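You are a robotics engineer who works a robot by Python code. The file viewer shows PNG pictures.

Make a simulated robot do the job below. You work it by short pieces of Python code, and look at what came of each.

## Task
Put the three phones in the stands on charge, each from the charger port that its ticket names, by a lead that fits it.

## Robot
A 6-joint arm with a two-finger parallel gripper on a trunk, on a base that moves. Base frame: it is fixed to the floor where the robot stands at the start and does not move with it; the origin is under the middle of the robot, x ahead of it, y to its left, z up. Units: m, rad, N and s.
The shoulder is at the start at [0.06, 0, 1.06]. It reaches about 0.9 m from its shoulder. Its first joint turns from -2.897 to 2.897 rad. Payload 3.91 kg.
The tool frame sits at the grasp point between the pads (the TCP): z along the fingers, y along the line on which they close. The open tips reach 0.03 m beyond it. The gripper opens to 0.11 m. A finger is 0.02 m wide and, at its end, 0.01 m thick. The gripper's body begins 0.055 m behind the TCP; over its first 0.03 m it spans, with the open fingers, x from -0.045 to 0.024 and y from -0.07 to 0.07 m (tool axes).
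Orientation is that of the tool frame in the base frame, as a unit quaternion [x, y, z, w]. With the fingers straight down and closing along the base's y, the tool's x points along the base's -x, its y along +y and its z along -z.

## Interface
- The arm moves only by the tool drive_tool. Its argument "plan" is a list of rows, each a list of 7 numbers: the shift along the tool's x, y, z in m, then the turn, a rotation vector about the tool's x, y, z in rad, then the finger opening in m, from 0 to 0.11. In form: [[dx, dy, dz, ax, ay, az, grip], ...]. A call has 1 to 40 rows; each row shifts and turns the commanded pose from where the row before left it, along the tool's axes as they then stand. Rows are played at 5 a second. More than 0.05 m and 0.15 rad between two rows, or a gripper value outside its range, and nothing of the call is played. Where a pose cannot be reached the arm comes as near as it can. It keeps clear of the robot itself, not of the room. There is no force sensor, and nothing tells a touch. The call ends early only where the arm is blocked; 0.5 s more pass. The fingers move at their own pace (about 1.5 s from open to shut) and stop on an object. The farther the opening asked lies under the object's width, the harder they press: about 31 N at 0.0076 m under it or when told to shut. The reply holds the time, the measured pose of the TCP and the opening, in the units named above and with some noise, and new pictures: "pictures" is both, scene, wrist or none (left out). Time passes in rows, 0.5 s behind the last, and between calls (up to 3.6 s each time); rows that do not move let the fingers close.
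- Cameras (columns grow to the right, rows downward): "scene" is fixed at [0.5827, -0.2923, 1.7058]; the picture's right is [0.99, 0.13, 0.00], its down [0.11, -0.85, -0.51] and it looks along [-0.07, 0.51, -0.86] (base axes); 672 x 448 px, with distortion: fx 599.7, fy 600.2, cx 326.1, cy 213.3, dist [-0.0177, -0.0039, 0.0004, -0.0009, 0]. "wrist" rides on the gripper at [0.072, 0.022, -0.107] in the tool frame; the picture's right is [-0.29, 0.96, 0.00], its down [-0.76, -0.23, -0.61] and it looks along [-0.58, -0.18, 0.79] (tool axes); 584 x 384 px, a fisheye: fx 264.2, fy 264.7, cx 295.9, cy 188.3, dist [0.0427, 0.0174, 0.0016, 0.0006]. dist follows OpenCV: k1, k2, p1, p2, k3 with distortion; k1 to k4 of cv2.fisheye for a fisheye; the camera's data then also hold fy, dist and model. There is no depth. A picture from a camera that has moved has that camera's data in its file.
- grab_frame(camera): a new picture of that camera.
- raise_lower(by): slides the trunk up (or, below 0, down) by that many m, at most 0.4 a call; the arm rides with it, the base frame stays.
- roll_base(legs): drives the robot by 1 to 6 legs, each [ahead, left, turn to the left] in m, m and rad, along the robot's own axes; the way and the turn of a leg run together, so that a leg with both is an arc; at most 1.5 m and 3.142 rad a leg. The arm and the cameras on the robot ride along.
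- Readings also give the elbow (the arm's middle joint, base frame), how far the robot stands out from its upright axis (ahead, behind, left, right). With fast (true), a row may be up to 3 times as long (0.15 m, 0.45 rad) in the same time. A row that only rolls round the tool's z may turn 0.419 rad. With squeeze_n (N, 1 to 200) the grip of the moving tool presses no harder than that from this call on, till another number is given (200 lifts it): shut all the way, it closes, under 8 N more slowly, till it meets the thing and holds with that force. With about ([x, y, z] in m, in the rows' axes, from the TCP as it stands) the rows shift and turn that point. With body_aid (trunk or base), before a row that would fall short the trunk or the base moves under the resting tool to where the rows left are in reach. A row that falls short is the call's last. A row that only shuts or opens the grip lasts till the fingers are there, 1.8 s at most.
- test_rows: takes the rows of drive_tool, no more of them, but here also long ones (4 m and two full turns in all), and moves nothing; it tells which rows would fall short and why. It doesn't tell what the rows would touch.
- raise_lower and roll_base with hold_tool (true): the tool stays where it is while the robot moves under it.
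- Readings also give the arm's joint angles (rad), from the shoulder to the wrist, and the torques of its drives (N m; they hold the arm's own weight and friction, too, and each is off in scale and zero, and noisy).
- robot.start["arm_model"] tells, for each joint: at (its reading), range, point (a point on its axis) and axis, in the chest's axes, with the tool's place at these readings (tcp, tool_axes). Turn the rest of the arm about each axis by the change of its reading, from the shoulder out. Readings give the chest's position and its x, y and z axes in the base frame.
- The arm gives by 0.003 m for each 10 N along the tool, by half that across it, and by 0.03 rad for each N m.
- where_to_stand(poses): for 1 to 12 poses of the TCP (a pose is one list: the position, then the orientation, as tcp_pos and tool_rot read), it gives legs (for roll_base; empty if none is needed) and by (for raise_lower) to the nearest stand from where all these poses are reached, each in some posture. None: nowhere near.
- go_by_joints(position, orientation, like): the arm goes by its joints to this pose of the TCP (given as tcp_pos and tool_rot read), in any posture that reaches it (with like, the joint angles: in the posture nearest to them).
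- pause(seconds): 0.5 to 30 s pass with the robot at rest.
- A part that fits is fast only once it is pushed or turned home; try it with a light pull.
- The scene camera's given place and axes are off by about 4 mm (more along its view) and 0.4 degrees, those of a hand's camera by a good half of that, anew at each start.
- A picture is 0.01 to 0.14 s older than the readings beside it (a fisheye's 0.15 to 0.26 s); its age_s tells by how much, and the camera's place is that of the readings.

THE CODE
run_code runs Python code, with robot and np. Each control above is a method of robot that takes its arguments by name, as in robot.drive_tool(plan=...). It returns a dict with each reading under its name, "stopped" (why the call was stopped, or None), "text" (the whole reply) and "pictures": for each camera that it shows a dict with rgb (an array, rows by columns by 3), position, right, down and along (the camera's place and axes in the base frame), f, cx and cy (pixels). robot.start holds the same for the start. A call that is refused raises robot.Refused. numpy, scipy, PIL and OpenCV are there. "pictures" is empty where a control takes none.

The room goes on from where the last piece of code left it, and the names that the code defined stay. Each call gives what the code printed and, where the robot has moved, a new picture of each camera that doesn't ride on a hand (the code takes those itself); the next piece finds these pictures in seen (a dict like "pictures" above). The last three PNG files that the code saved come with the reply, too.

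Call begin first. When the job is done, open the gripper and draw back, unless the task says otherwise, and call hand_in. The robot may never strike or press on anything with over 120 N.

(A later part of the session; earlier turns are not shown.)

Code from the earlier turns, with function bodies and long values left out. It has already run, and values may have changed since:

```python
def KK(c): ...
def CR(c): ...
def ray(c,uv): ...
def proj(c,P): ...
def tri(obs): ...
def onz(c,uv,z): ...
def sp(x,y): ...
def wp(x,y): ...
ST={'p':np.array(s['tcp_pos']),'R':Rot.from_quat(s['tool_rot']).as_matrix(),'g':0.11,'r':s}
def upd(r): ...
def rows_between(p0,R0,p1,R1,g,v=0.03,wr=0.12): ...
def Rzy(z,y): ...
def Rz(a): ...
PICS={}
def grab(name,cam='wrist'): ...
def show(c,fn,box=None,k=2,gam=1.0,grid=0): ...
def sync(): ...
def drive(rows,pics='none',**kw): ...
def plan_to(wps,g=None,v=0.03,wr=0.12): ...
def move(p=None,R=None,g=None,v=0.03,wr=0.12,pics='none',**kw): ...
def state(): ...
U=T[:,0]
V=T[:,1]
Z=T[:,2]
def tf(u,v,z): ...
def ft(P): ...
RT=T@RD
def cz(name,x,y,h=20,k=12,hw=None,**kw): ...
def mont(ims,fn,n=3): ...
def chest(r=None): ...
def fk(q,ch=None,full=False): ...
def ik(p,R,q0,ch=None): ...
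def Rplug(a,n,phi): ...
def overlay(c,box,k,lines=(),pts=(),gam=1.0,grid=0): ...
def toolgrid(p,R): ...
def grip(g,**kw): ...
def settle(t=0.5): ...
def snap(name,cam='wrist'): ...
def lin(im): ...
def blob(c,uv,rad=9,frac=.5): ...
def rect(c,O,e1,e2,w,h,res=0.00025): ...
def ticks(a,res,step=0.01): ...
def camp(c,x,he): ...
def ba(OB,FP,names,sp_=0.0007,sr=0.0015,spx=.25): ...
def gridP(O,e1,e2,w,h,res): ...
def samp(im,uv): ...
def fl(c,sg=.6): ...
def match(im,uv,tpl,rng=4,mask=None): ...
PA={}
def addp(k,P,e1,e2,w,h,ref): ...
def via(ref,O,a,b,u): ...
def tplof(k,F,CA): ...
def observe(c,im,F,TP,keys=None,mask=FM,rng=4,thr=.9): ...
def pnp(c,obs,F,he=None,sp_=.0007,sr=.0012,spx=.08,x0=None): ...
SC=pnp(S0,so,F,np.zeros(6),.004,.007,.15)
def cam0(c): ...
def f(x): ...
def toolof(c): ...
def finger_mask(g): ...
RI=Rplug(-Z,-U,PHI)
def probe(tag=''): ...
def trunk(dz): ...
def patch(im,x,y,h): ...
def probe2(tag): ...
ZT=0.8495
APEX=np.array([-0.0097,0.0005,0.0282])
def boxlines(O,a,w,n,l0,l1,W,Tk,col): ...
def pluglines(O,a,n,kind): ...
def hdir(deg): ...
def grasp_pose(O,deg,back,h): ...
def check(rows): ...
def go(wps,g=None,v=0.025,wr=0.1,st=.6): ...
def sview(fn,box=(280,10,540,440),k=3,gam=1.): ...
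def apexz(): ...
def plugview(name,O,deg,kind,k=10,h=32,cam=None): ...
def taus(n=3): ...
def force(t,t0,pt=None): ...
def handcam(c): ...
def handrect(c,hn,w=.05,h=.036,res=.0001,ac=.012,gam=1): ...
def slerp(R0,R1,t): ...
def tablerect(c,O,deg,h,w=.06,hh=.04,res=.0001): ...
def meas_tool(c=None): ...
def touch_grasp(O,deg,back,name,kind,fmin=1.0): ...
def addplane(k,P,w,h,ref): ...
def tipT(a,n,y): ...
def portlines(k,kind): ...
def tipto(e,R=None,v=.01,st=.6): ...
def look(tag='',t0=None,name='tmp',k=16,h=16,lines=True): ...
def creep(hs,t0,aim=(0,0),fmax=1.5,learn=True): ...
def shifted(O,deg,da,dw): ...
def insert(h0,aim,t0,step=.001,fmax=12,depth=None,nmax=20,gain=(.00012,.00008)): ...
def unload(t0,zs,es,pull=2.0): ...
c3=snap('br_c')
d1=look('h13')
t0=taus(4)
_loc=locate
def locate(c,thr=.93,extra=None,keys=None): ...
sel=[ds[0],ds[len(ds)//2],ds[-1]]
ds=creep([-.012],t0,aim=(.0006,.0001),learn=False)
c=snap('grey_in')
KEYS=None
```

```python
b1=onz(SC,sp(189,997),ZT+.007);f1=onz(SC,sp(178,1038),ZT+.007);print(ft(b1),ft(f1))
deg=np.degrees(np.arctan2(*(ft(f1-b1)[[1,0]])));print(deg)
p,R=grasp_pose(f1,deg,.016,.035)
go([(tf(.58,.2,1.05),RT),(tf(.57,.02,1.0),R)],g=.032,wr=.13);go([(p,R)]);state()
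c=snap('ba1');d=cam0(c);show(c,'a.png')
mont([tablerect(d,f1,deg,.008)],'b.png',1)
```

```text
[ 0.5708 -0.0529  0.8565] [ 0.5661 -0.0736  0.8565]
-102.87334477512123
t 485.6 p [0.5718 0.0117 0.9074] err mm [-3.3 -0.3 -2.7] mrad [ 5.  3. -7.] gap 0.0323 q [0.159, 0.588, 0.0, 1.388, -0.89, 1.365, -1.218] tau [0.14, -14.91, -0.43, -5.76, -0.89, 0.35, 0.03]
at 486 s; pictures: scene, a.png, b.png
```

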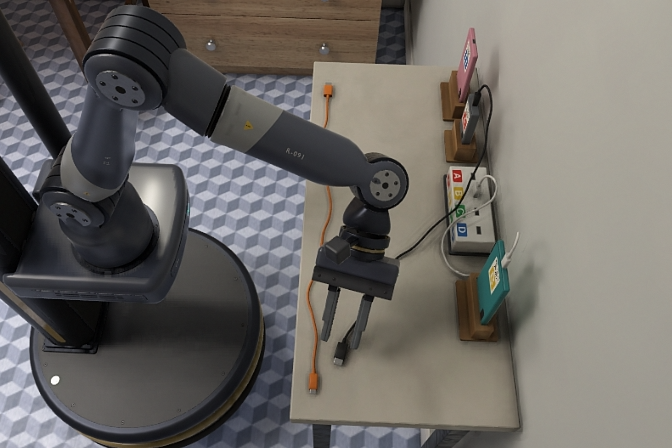

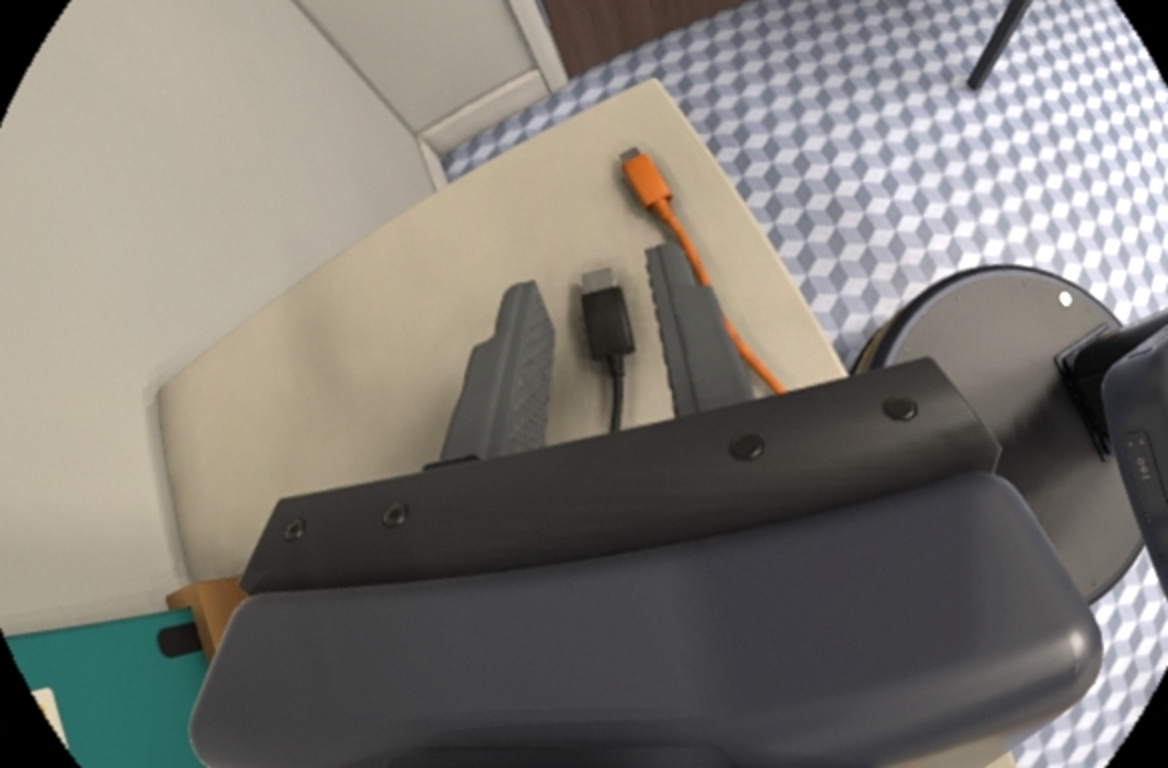

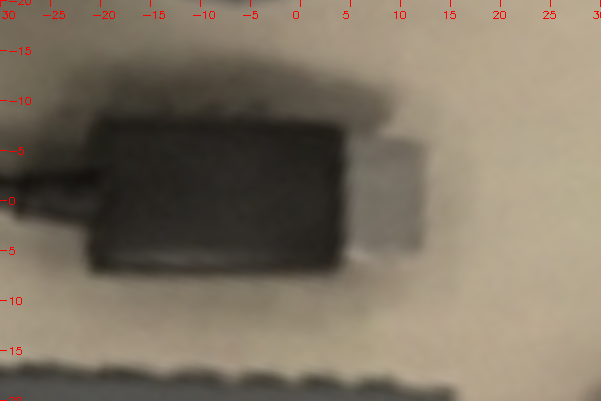

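```python
Oc=shifted(f1,deg,.0043,-.0003);deg=deg-1
t0=touch_grasp(Oc,deg,.017,'ba','A')
grip(0.0);settle(.5);print(apexz(),force(taus(2),t0,APEX),ST['r']['finger_gap'])
c1=snap('ba_g')
go([(ST['cp']+.03*Z+.01*V,None)],v=.006);state();c2=snap('ba_l')
mont([handrect(PICS['ba_t'],.0075,gam=.7),handrect(c1,.0075,gam=.7),handrect(c2,.0075,gam=.7)],'a.png',3)
```

```text
err [-1.408   1.652  -2.1981]
[855.2 853.  852.9 853.5] [-0.  -0.1 -0.1]
[854.5 852.5 852.4 852.9] [0.1 0.1 0.1]
[853.8 852.9 853.3 852.5] [-0.  0.  0.]
[853.1 852.9 853.3 852.5] [ 0.1 -0.  -0.1]
[852.4 851.5 851.3 851.2] [-0.  -0.5  2.4]
[852.4 852.5 851.3 851.8] [1.0265 0.0611 1.6076] 0.0147
t 503.8 p [0.577  0.0181 0.9068] err mm [ 0.9  1.  -1.2] mrad [11.  4. -8.] gap 0.0147 q [0.15, 0.602, 0.0, 1.363, -0.876, 1.391, -1.211] tau [0.16, -15.19, -0.47, -5.84, -0.86, 0.33, 0.03]
at 504 s; pictures: scene, a.png
```

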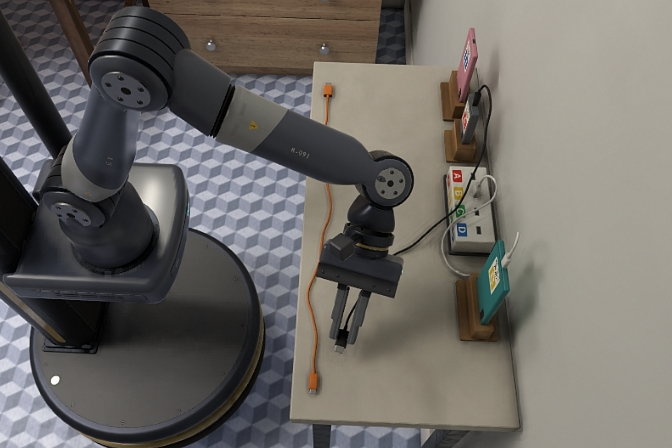

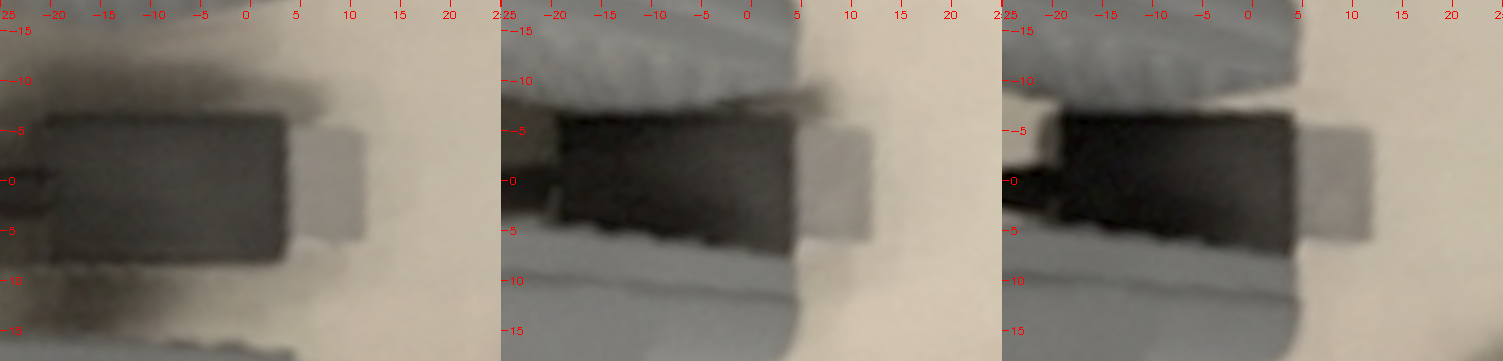

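```python
Rg=ST['cR'].copy()
go([(tf(.58,.02,.98),None),(tf(.58,.10,1.04),slerp(Rg,RI,.5))]);a=sview(None)
go([(tf(.61,.22,1.05),RI)]);state();b=sview(None);mont([a,b],'a.png',2)
c3=snap('ba_c');show(c3,'b.png')
mont([handrect(c2,.0075),handrect(c3,.0075)],'c.png',2)
```

```text
t 510.6 p [0.5859 0.277  1.0518] err mm [-0.2 -0.5  1.8] mrad [10.  4.  4.] gap 0.0147 q [-0.094, 0.094, 0.0, 1.494, -0.065, 0.859, 0.117] tau [0.16, -7.97, -0.28, -7.54, -0.1, -0.77, 0.01]
at 511 s; pictures: scene, a.png, b.png, c.png
```

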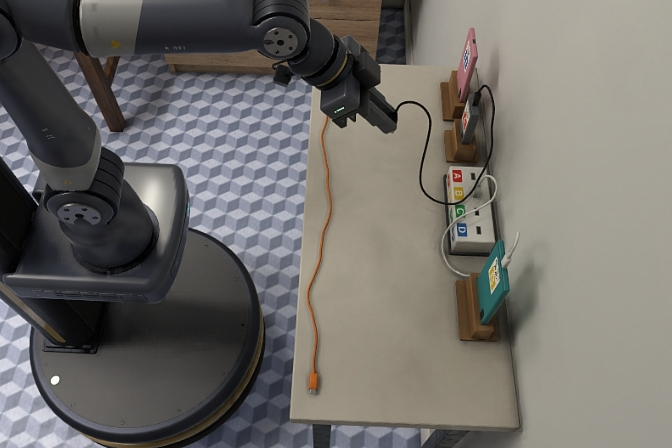

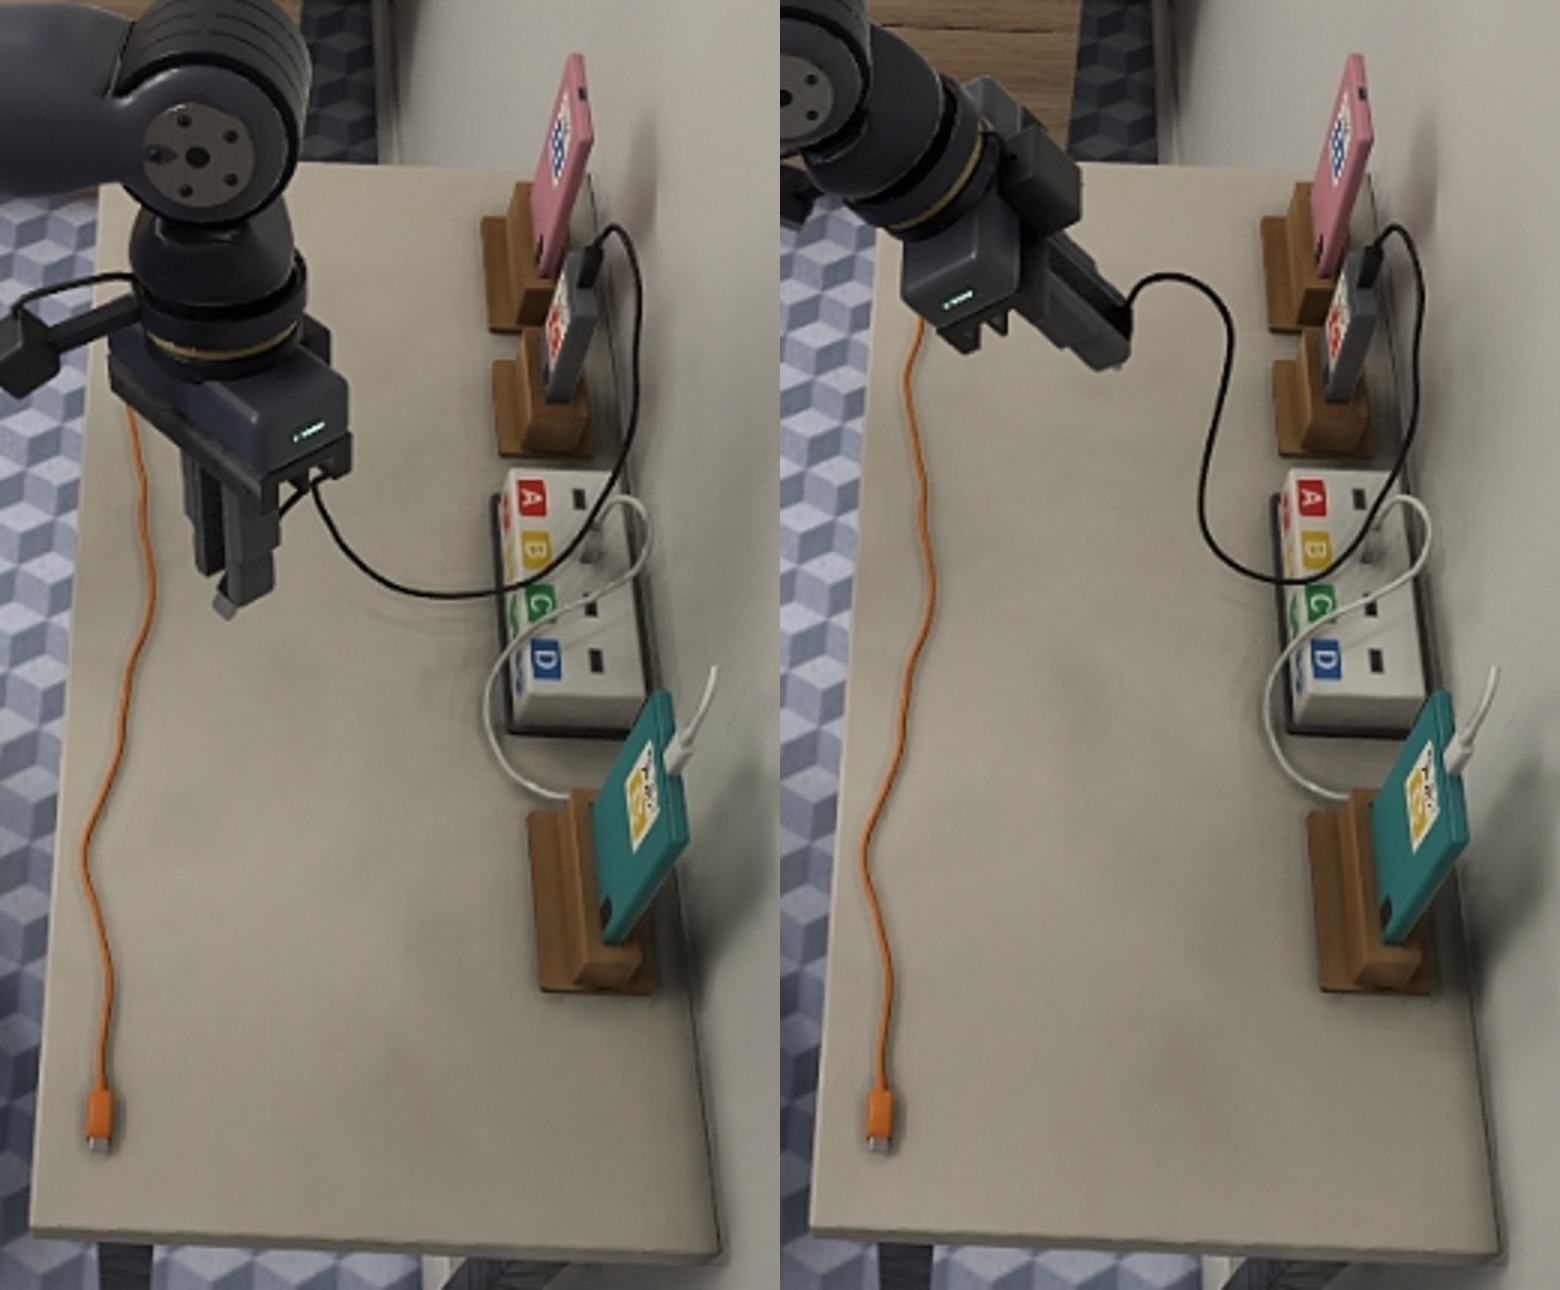

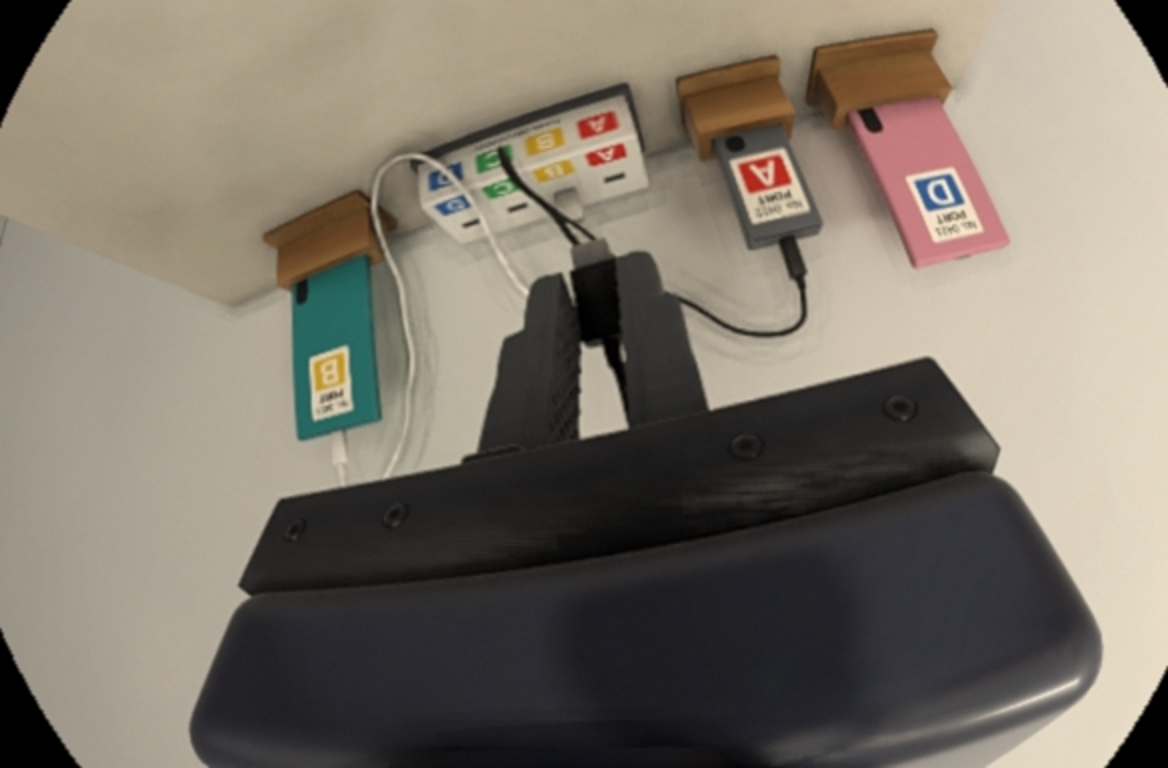

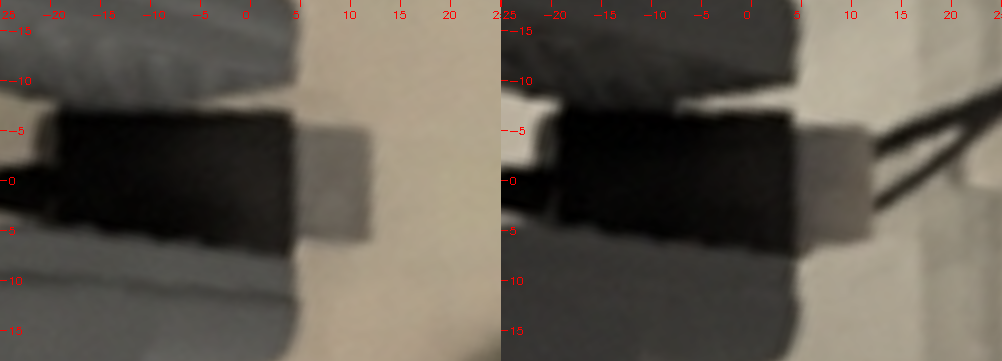

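```python
go([(tf(.60,.33,1.07),None),(tf(.62,.42,1.05),None)]);a=sview(None)
go([(tf(.65,.38,.98),None)],v=.015);b=sview(None);mont([a,b],'a.png',2)
c=snap('tmp');show(c,'b.png')
```

```text
at 516 s; pictures: scene, a.png, b.png
```

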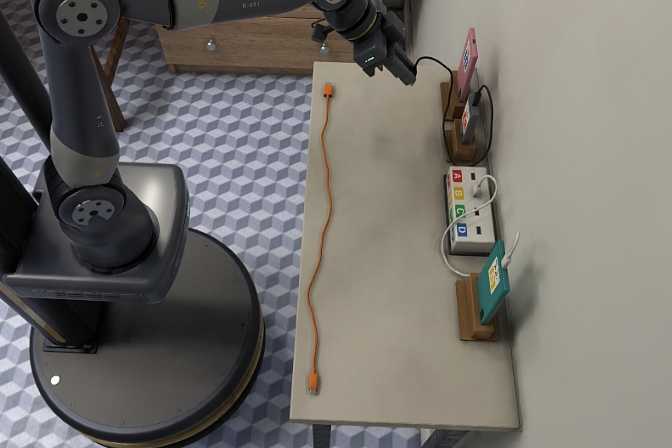

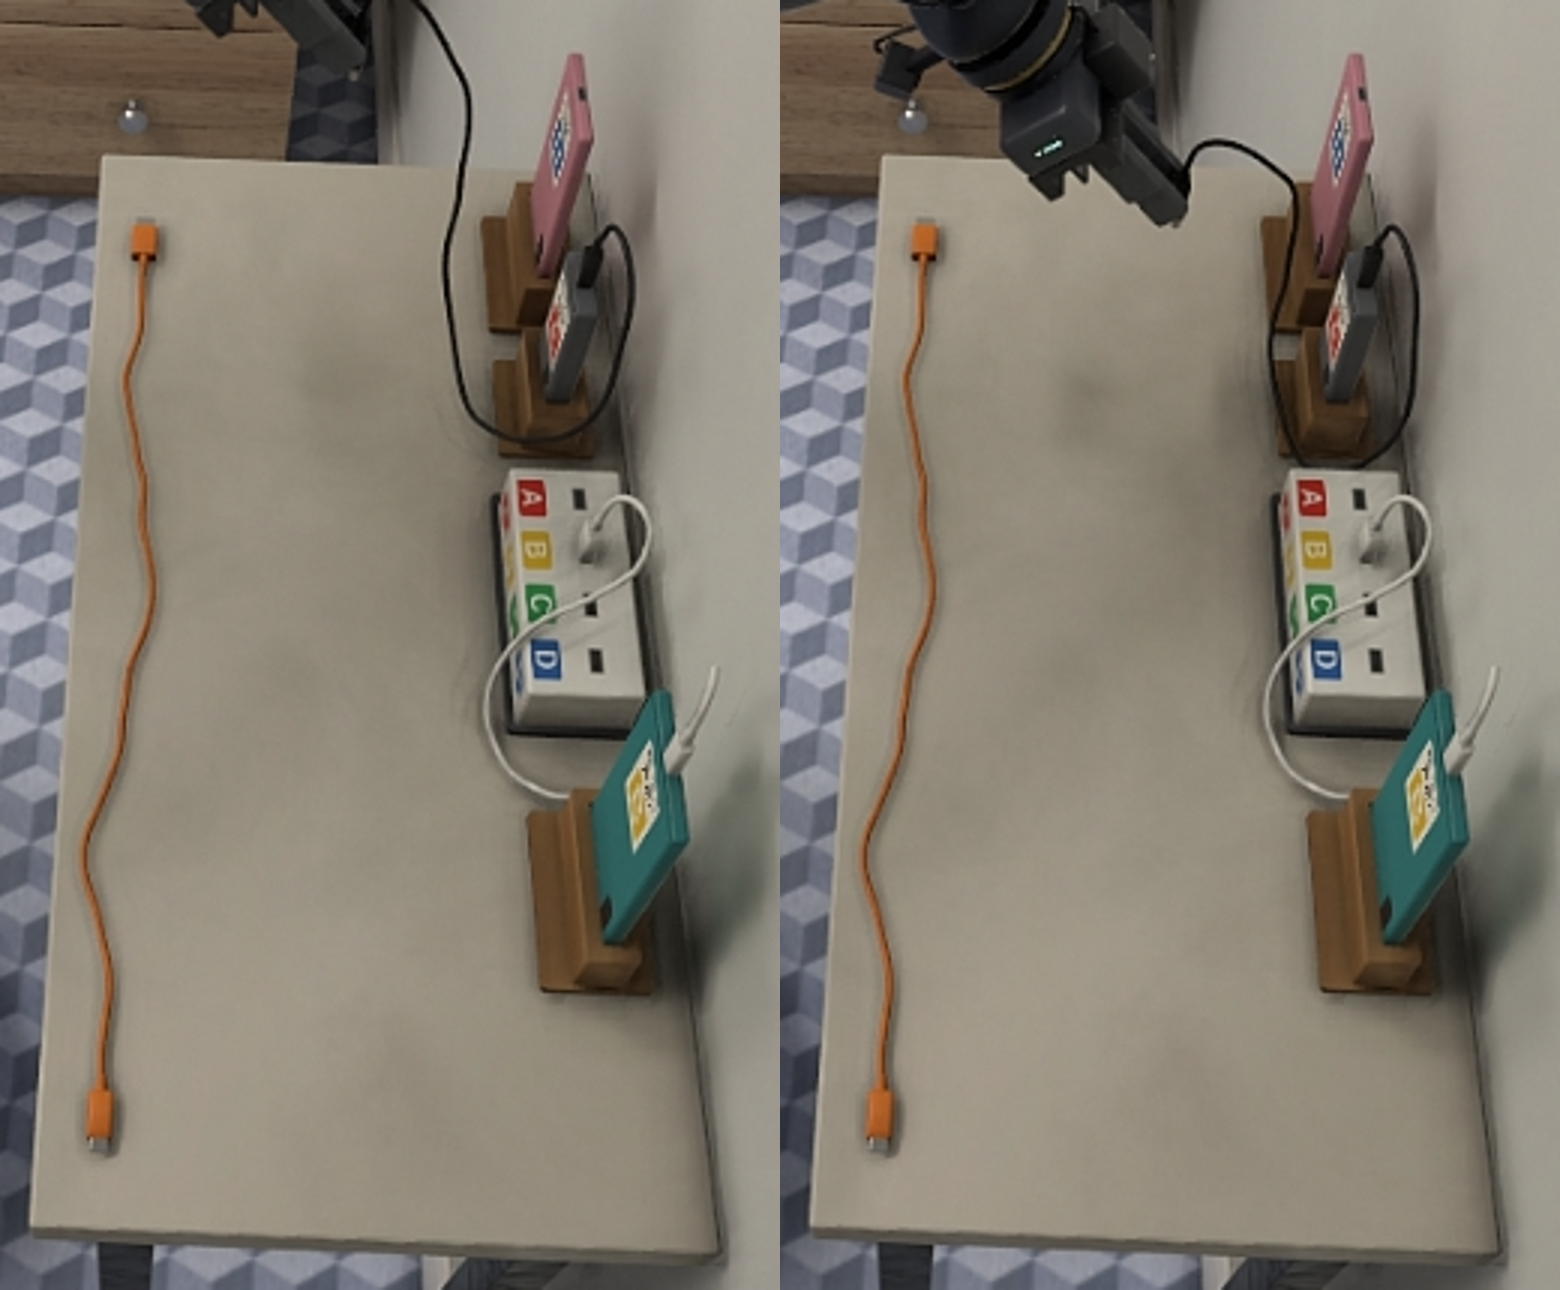

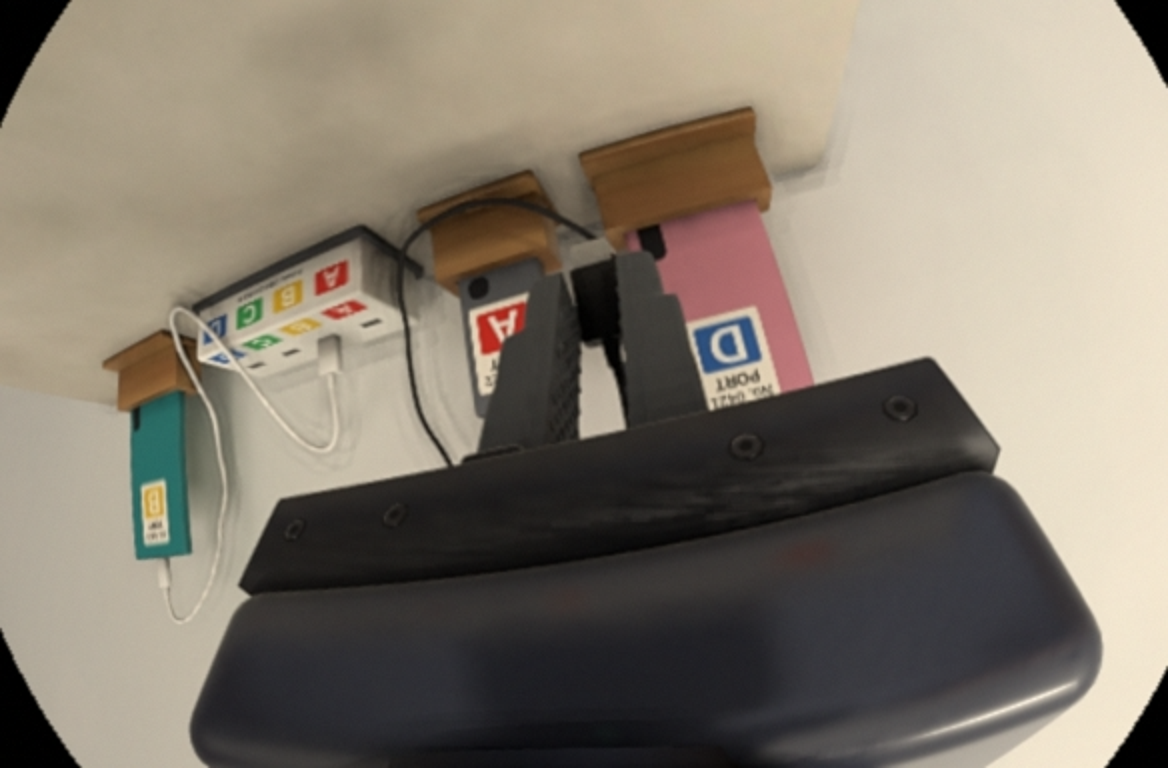

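```python
go([(tf(.655,.31,.955),None),(tf(.67,.245,.955),None)],v=.012);a=sview(None)
c=snap('ba_c2')
go([(tf(.715,.232,.955),None)],v=.012);b=sview(None);mont([a,b],'a.png',2)
c3=snap('ba_c3');show(c3,'b.png');mont([handrect(c,.0075),handrect(c3,.0075)],'c.png',2)
```

```text
at 522 s; pictures: scene, a.png, b.png, c.png
```

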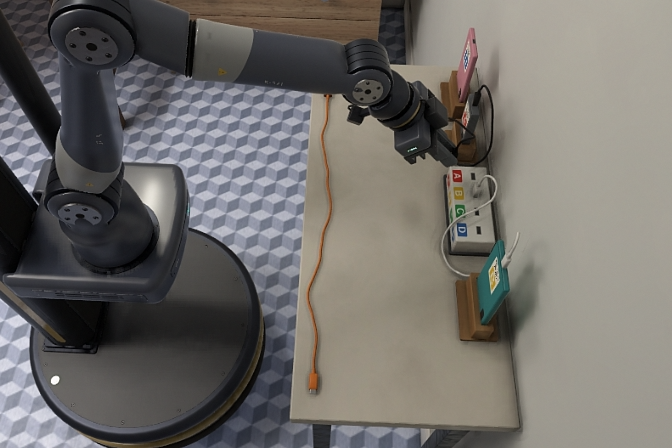

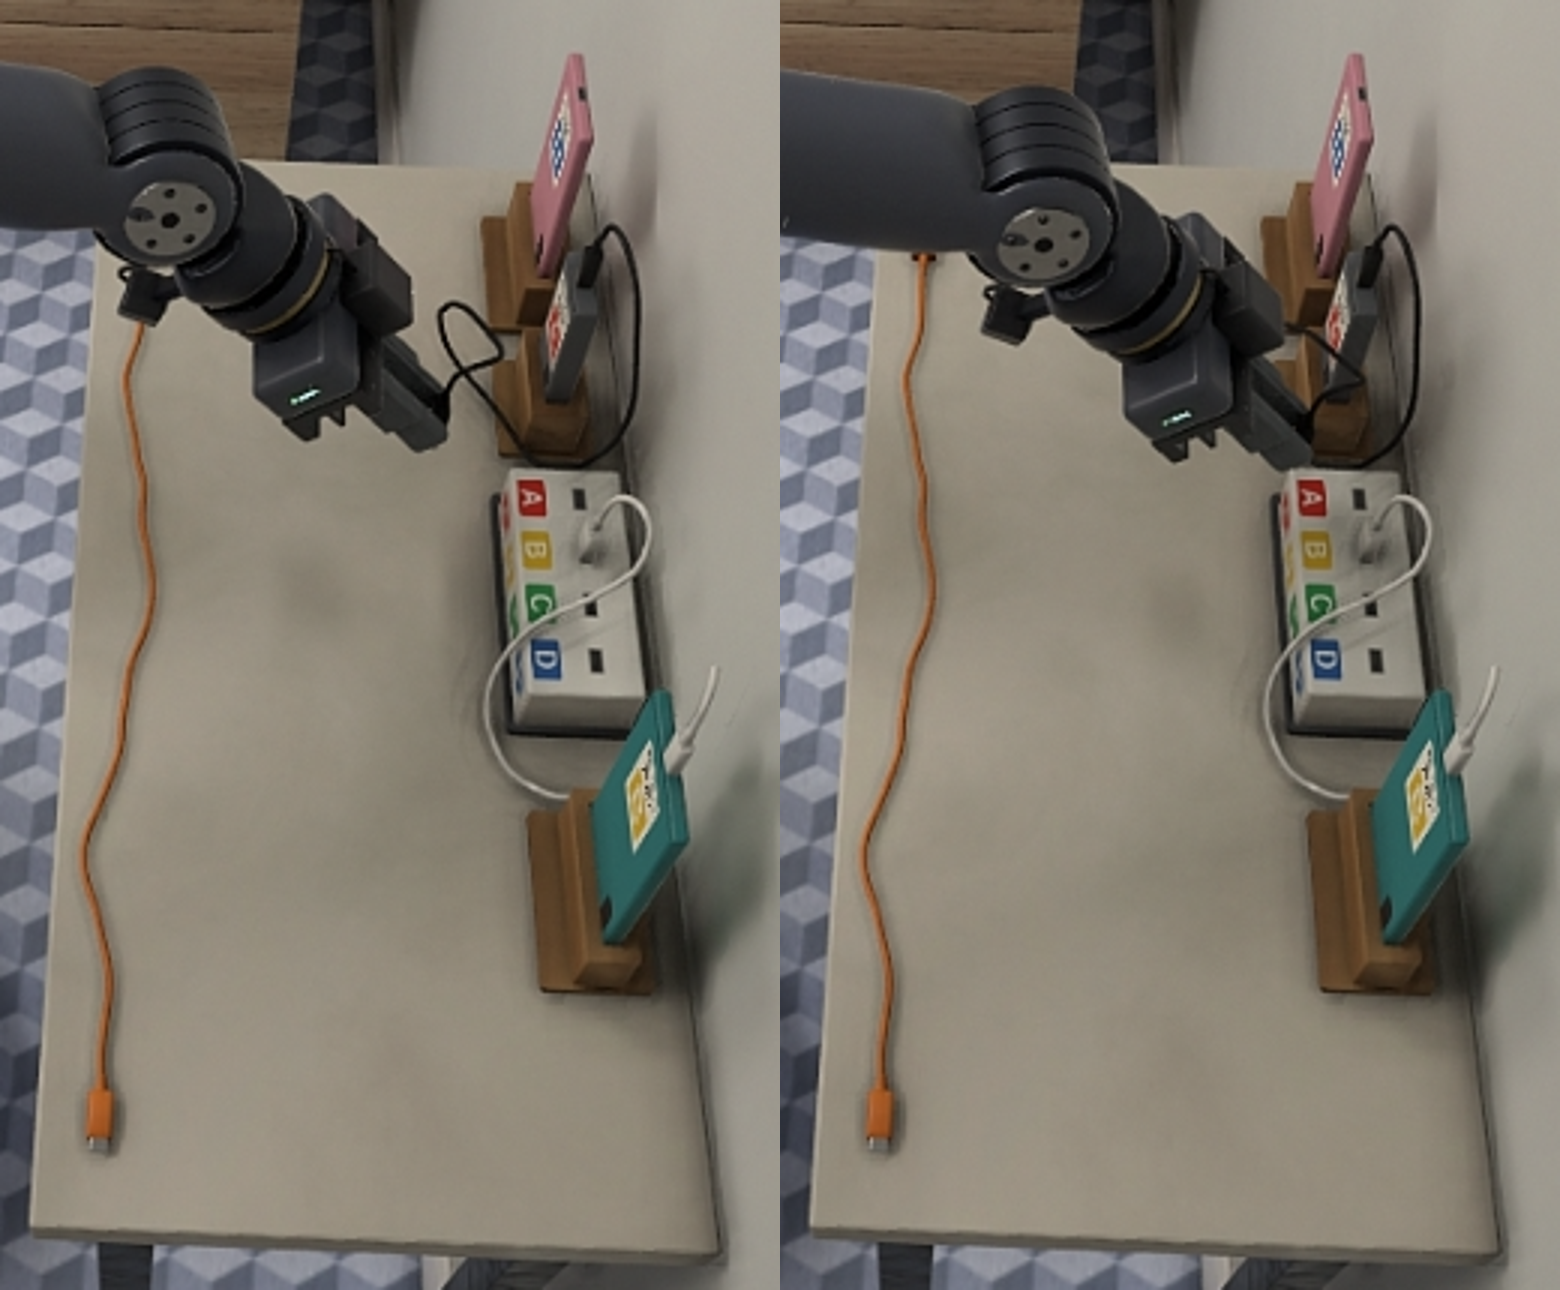

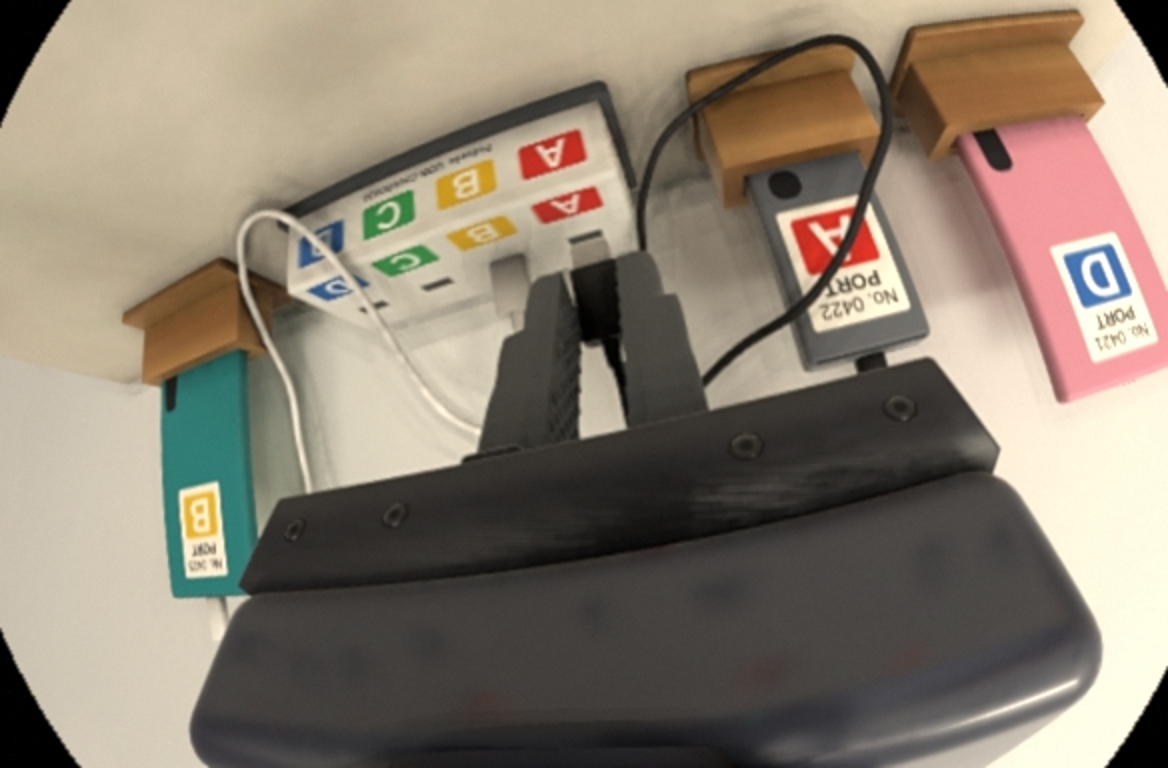

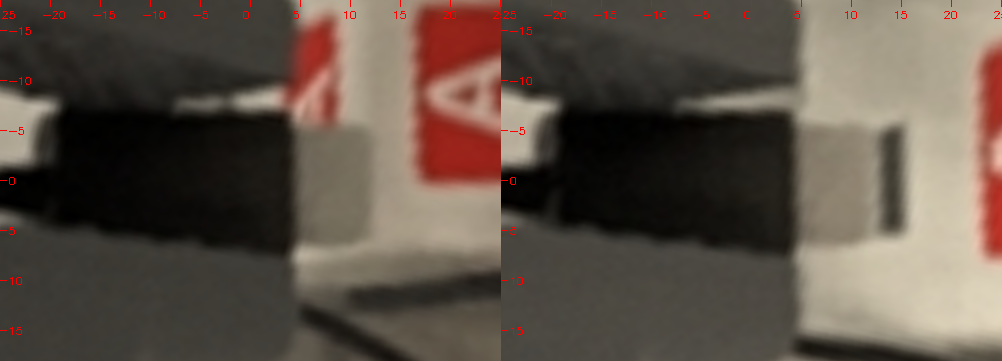

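```python
TIP=tipT(.0244,.0037,.00045);KIND='A';PORT='A'
KEYS=[k for k in PA if k.startswith('pink') or k in('tA','fA','tB','fB','tC','fC','C','tD','fD','D')]
tipto([-.015,.002,.02]);tipto([0,0.001,.013]);d1=look('h13');OFFS=[d1['e']-d1['ec']]
t0=taus(4)
ds=creep([.007,.005,.0035,.002,.001,0,-.001,-.002],t0)
print(ds[-1]['ob'])
sel=[ds[1],ds[-2],ds[-1]]
mont([d['im'] for d in sel]+[d['raw'] for d in sel],'a.png',3);show(ds[-1],'b.png')
```

```text
h13 cmd [ 0.  1. 13.] tip [-0.53  1.15 12.82] n 8 res 0.03 tilt [ 8.  3. -7.] F 
h7.0 cmd [ 0.53 -0.15  7.18] tip [0.02 0.6  7.  ] n 7 res 0.03 tilt [ 8.  3. -7.] F [ 0.3  0.1 -0.3]
h5.0 cmd [ 0.52 -0.45  5.19] tip [-0.22 -0.14  4.87] n 7 res 0.04 tilt [ 8.  2. -6.] F [0.1 0.1 0.2]
h3.5 cmd [ 0.59 -0.4   3.73] tip [ 0.6  -0.65  4.11] n 7 res 0.04 tilt [ 8.  2. -7.] F [ 0.4  0.1 -0. ]
h2.0 cmd [ 0.44 -0.24  2.07] tip [ 1.36 -0.15  2.24] n 7 res 0.04 tilt [ 8.  2. -7.] F [ 0.5  0.1 -0.3]
h1.0 cmd [ 0.17 -0.2   1.03] tip [0.15 0.27 1.52] n 7 res 0.04 tilt [ 8.  3. -7.] F [ 0.5  0.  -0.1]
h0.0 cmd [ 0.07 -0.27 -0.11] tip [ 0.3  -0.32 -0.18] n 6 res 0.05 tilt [ 8.  4. -6.] F [-1.1  0.1  0. ]
h-1.0 cmd [ 0.07 -0.27 -1.11] tip [ 0.26 -0.63 -0.37] n 6 res 0.05 tilt [ 9. -1. -6.] F [ 1.5 -0.7  1.6]
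['fA', 'fB', 'tC', 'fC', 'C', 'pinkC']
at 542 s; pictures: scene, a.png, b.png
```

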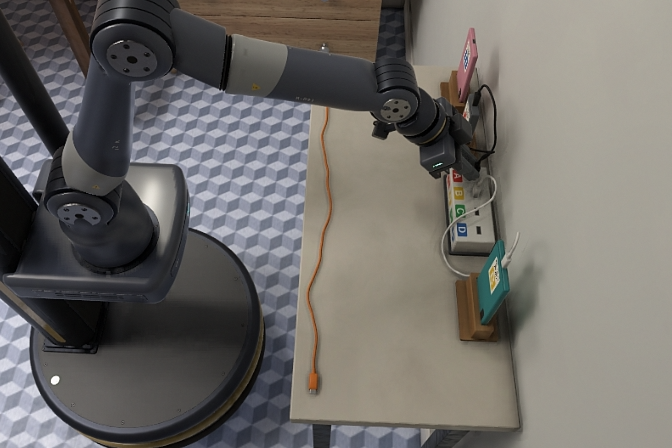

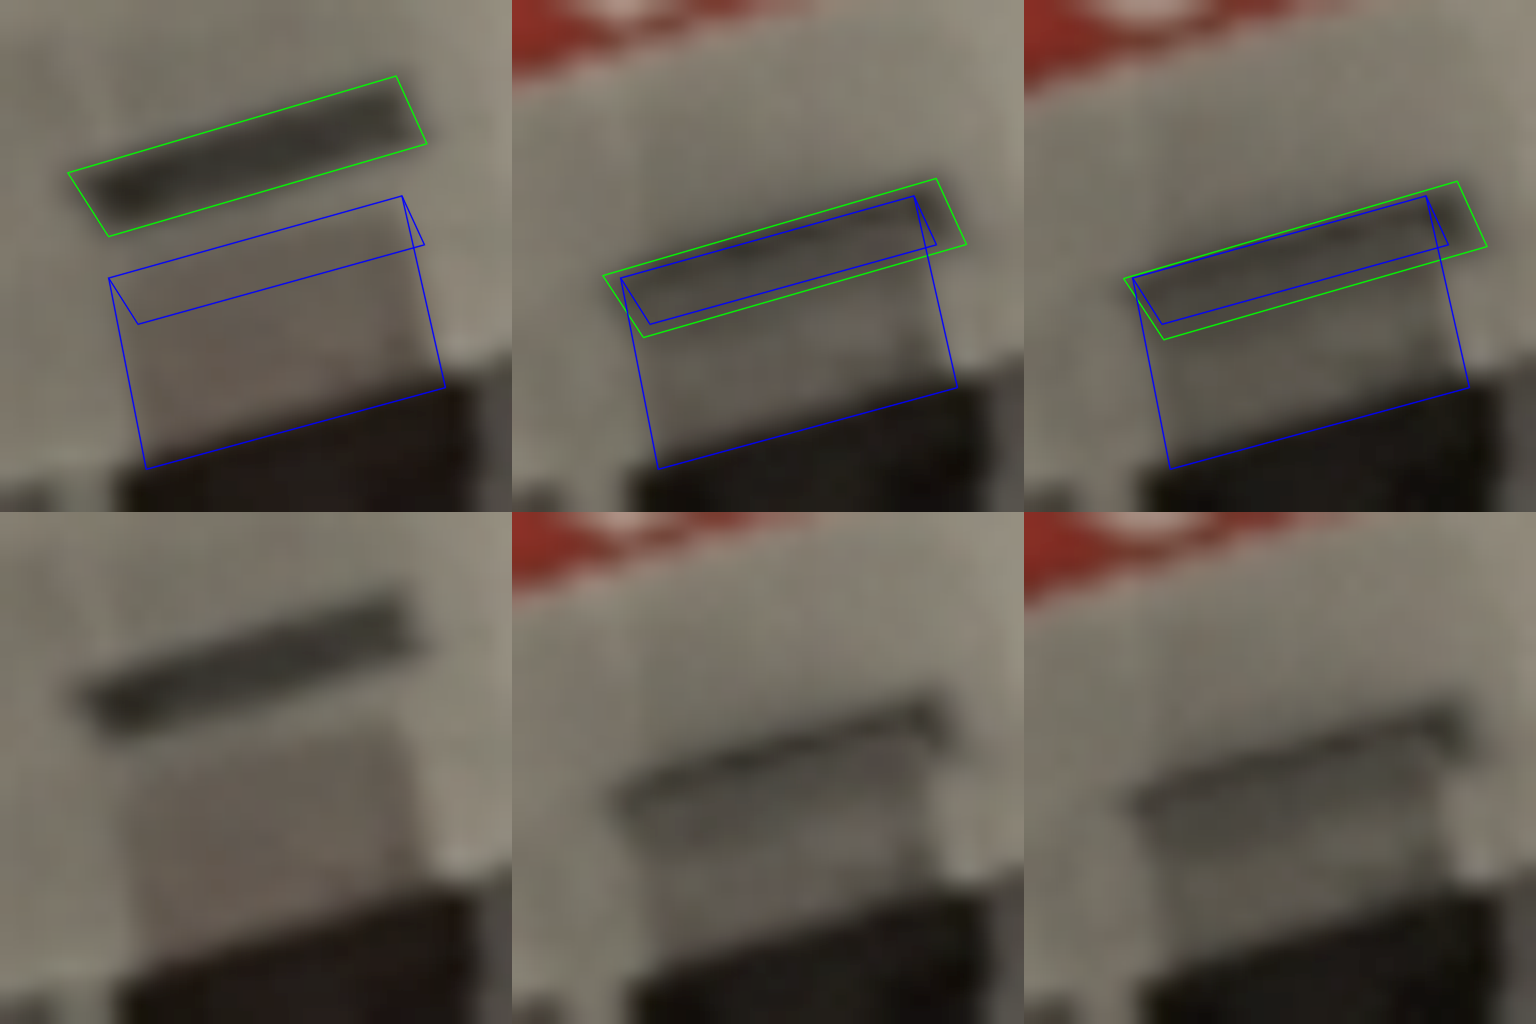

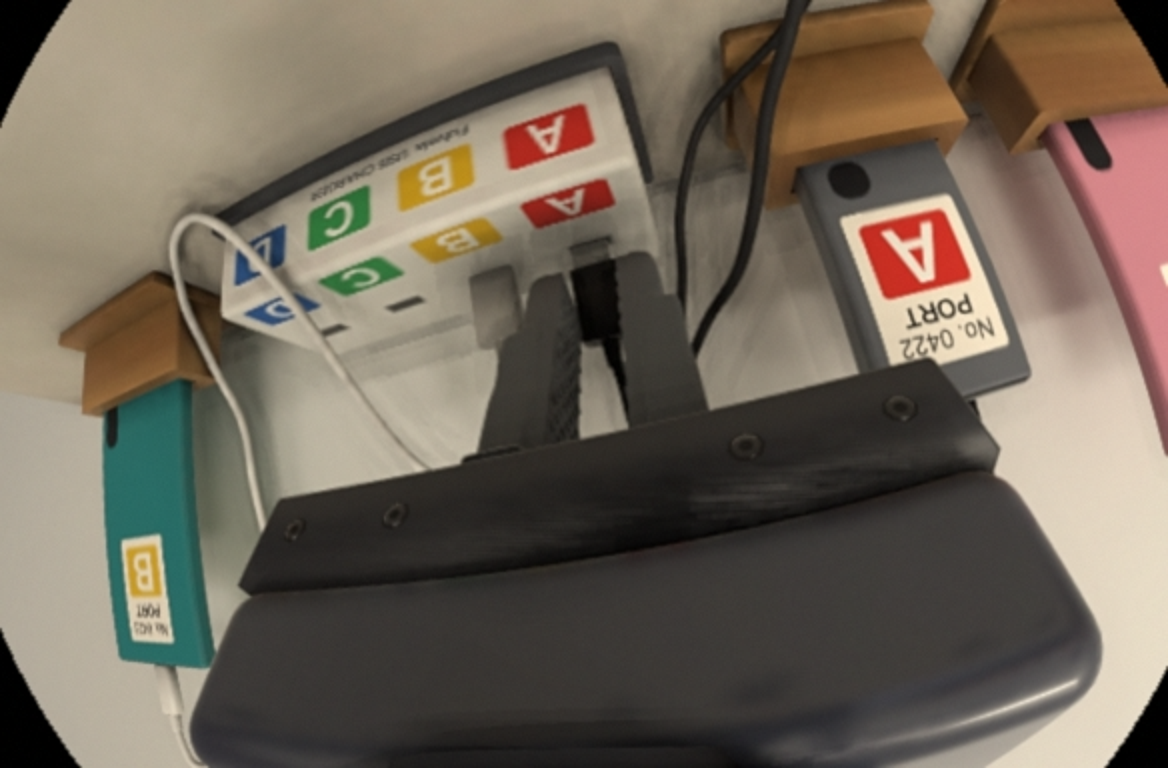

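```python
ds=insert(-.0015,(.0003,.0002),t0,fmax=15,nmax=18)
sel=[ds[0],ds[len(ds)//2],ds[-1]]
mont([d['im'] for d in sel]+[d['raw'] for d in sel],'a.png',3)
mont([handrect(c3,.0075,gam=.7),handrect(ds[-1],.0075,gam=.7)],'b.png',2)
```

```text
h-1.5 aim 0.3 0.2 cmd [ 0.37 -0.07 -1.61] tip [ 0.24 -0.62 -0.92] n 6 res 0.06 tilt [10. -2. -6.] F [1.2 1.2 2.1]
h-2.5 aim 0.4 0.3 cmd [ 0.51  0.03 -2.61] tip [ 0.33 -0.72 -1.52] n 6 res 0.06 tilt [10. -0. -5.] F [-1.   1.5  3.8]
h-4.0 aim 0.3 0.4 cmd [ 0.39  0.14 -4.11] tip [ 0.33 -0.53 -2.08] n 6 res 0.06 tilt [ 8. -1. -6.] F [-0.3  0.4  4.5]
h-5.5 aim 0.3 0.4 cmd [ 0.35  0.17 -5.61] tip [ 0.35 -0.32 -2.9 ] n 6 res 0.06 tilt [ 8. -2. -6.] F [-0.6 -0.   6.1]
h-7.0 aim 0.2 0.4 cmd [ 0.27  0.17 -7.11] tip [ 0.36 -0.29 -3.19] n 6 res 0.06 tilt [ 7. -4. -6.] F [-0.6  0.   6.6]
h-8.5 aim 0.1 0.4 cmd [ 0.19  0.18 -8.61] tip [ 0.3  -0.22 -3.86] n 7 res 0.07 tilt [ 7. -8. -7.] F [-1.  -0.5  8.8]
h-10.0 aim 0.0 0.4 cmd [  0.08   0.14 -10.11] tip [ 0.29 -0.19 -4.41] n 7 res 0.08 tilt [  7. -10.  -7.] F [-1.1 -0.2 10.7]
h-11.5 aim -0.1 0.4 cmd [ -0.05   0.12 -11.61] tip [ 0.39 -0.18 -7.21] n 7 res 0.07 tilt [ 7. -7. -6.] F [-1.1 -0.2  8.7]
h-13.0 aim -0.3 0.4 cmd [ -0.18   0.11 -13.11] tip [ 0.36 -0.16 -8.72] n 7 res 0.06 tilt [ 7. -8. -6.] F [-0.8 -0.4  8.7]
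h-14.5 aim -0.3 0.3 cmd [ -0.28   0.08 -14.61] tip [ 0.4  -0.15 -8.79] n 7 res 0.06 tilt [  9. -14.  -4.] F [ 0.9  1.6 10.8]
h-16.0 aim -0.2 0.5 cmd [ -0.17   0.21 -16.11] tip [ 0.42 -0.16 -8.8 ] n 7 res 0.06 tilt [  9. -18.  -4.] F [ 0.9  1.6 12.4]
h-17.5 aim -0.1 0.6 cmd [ -0.06   0.34 -17.61] tip [ 0.42 -0.16 -8.82] n 7 res 0.05 tilt [  9. -17.  -4.] F [-1.2  1.6 13.8]
h-19.0 aim -0.3 0.7 cmd [ -0.2    0.47 -19.11] tip [ 0.47 -0.17 -8.93] n 7 res 0.07 tilt [  8. -23.  -6.] F [ 0.9 -0.2 16.8]
at 568 s; pictures: scene, a.png, b.png
```

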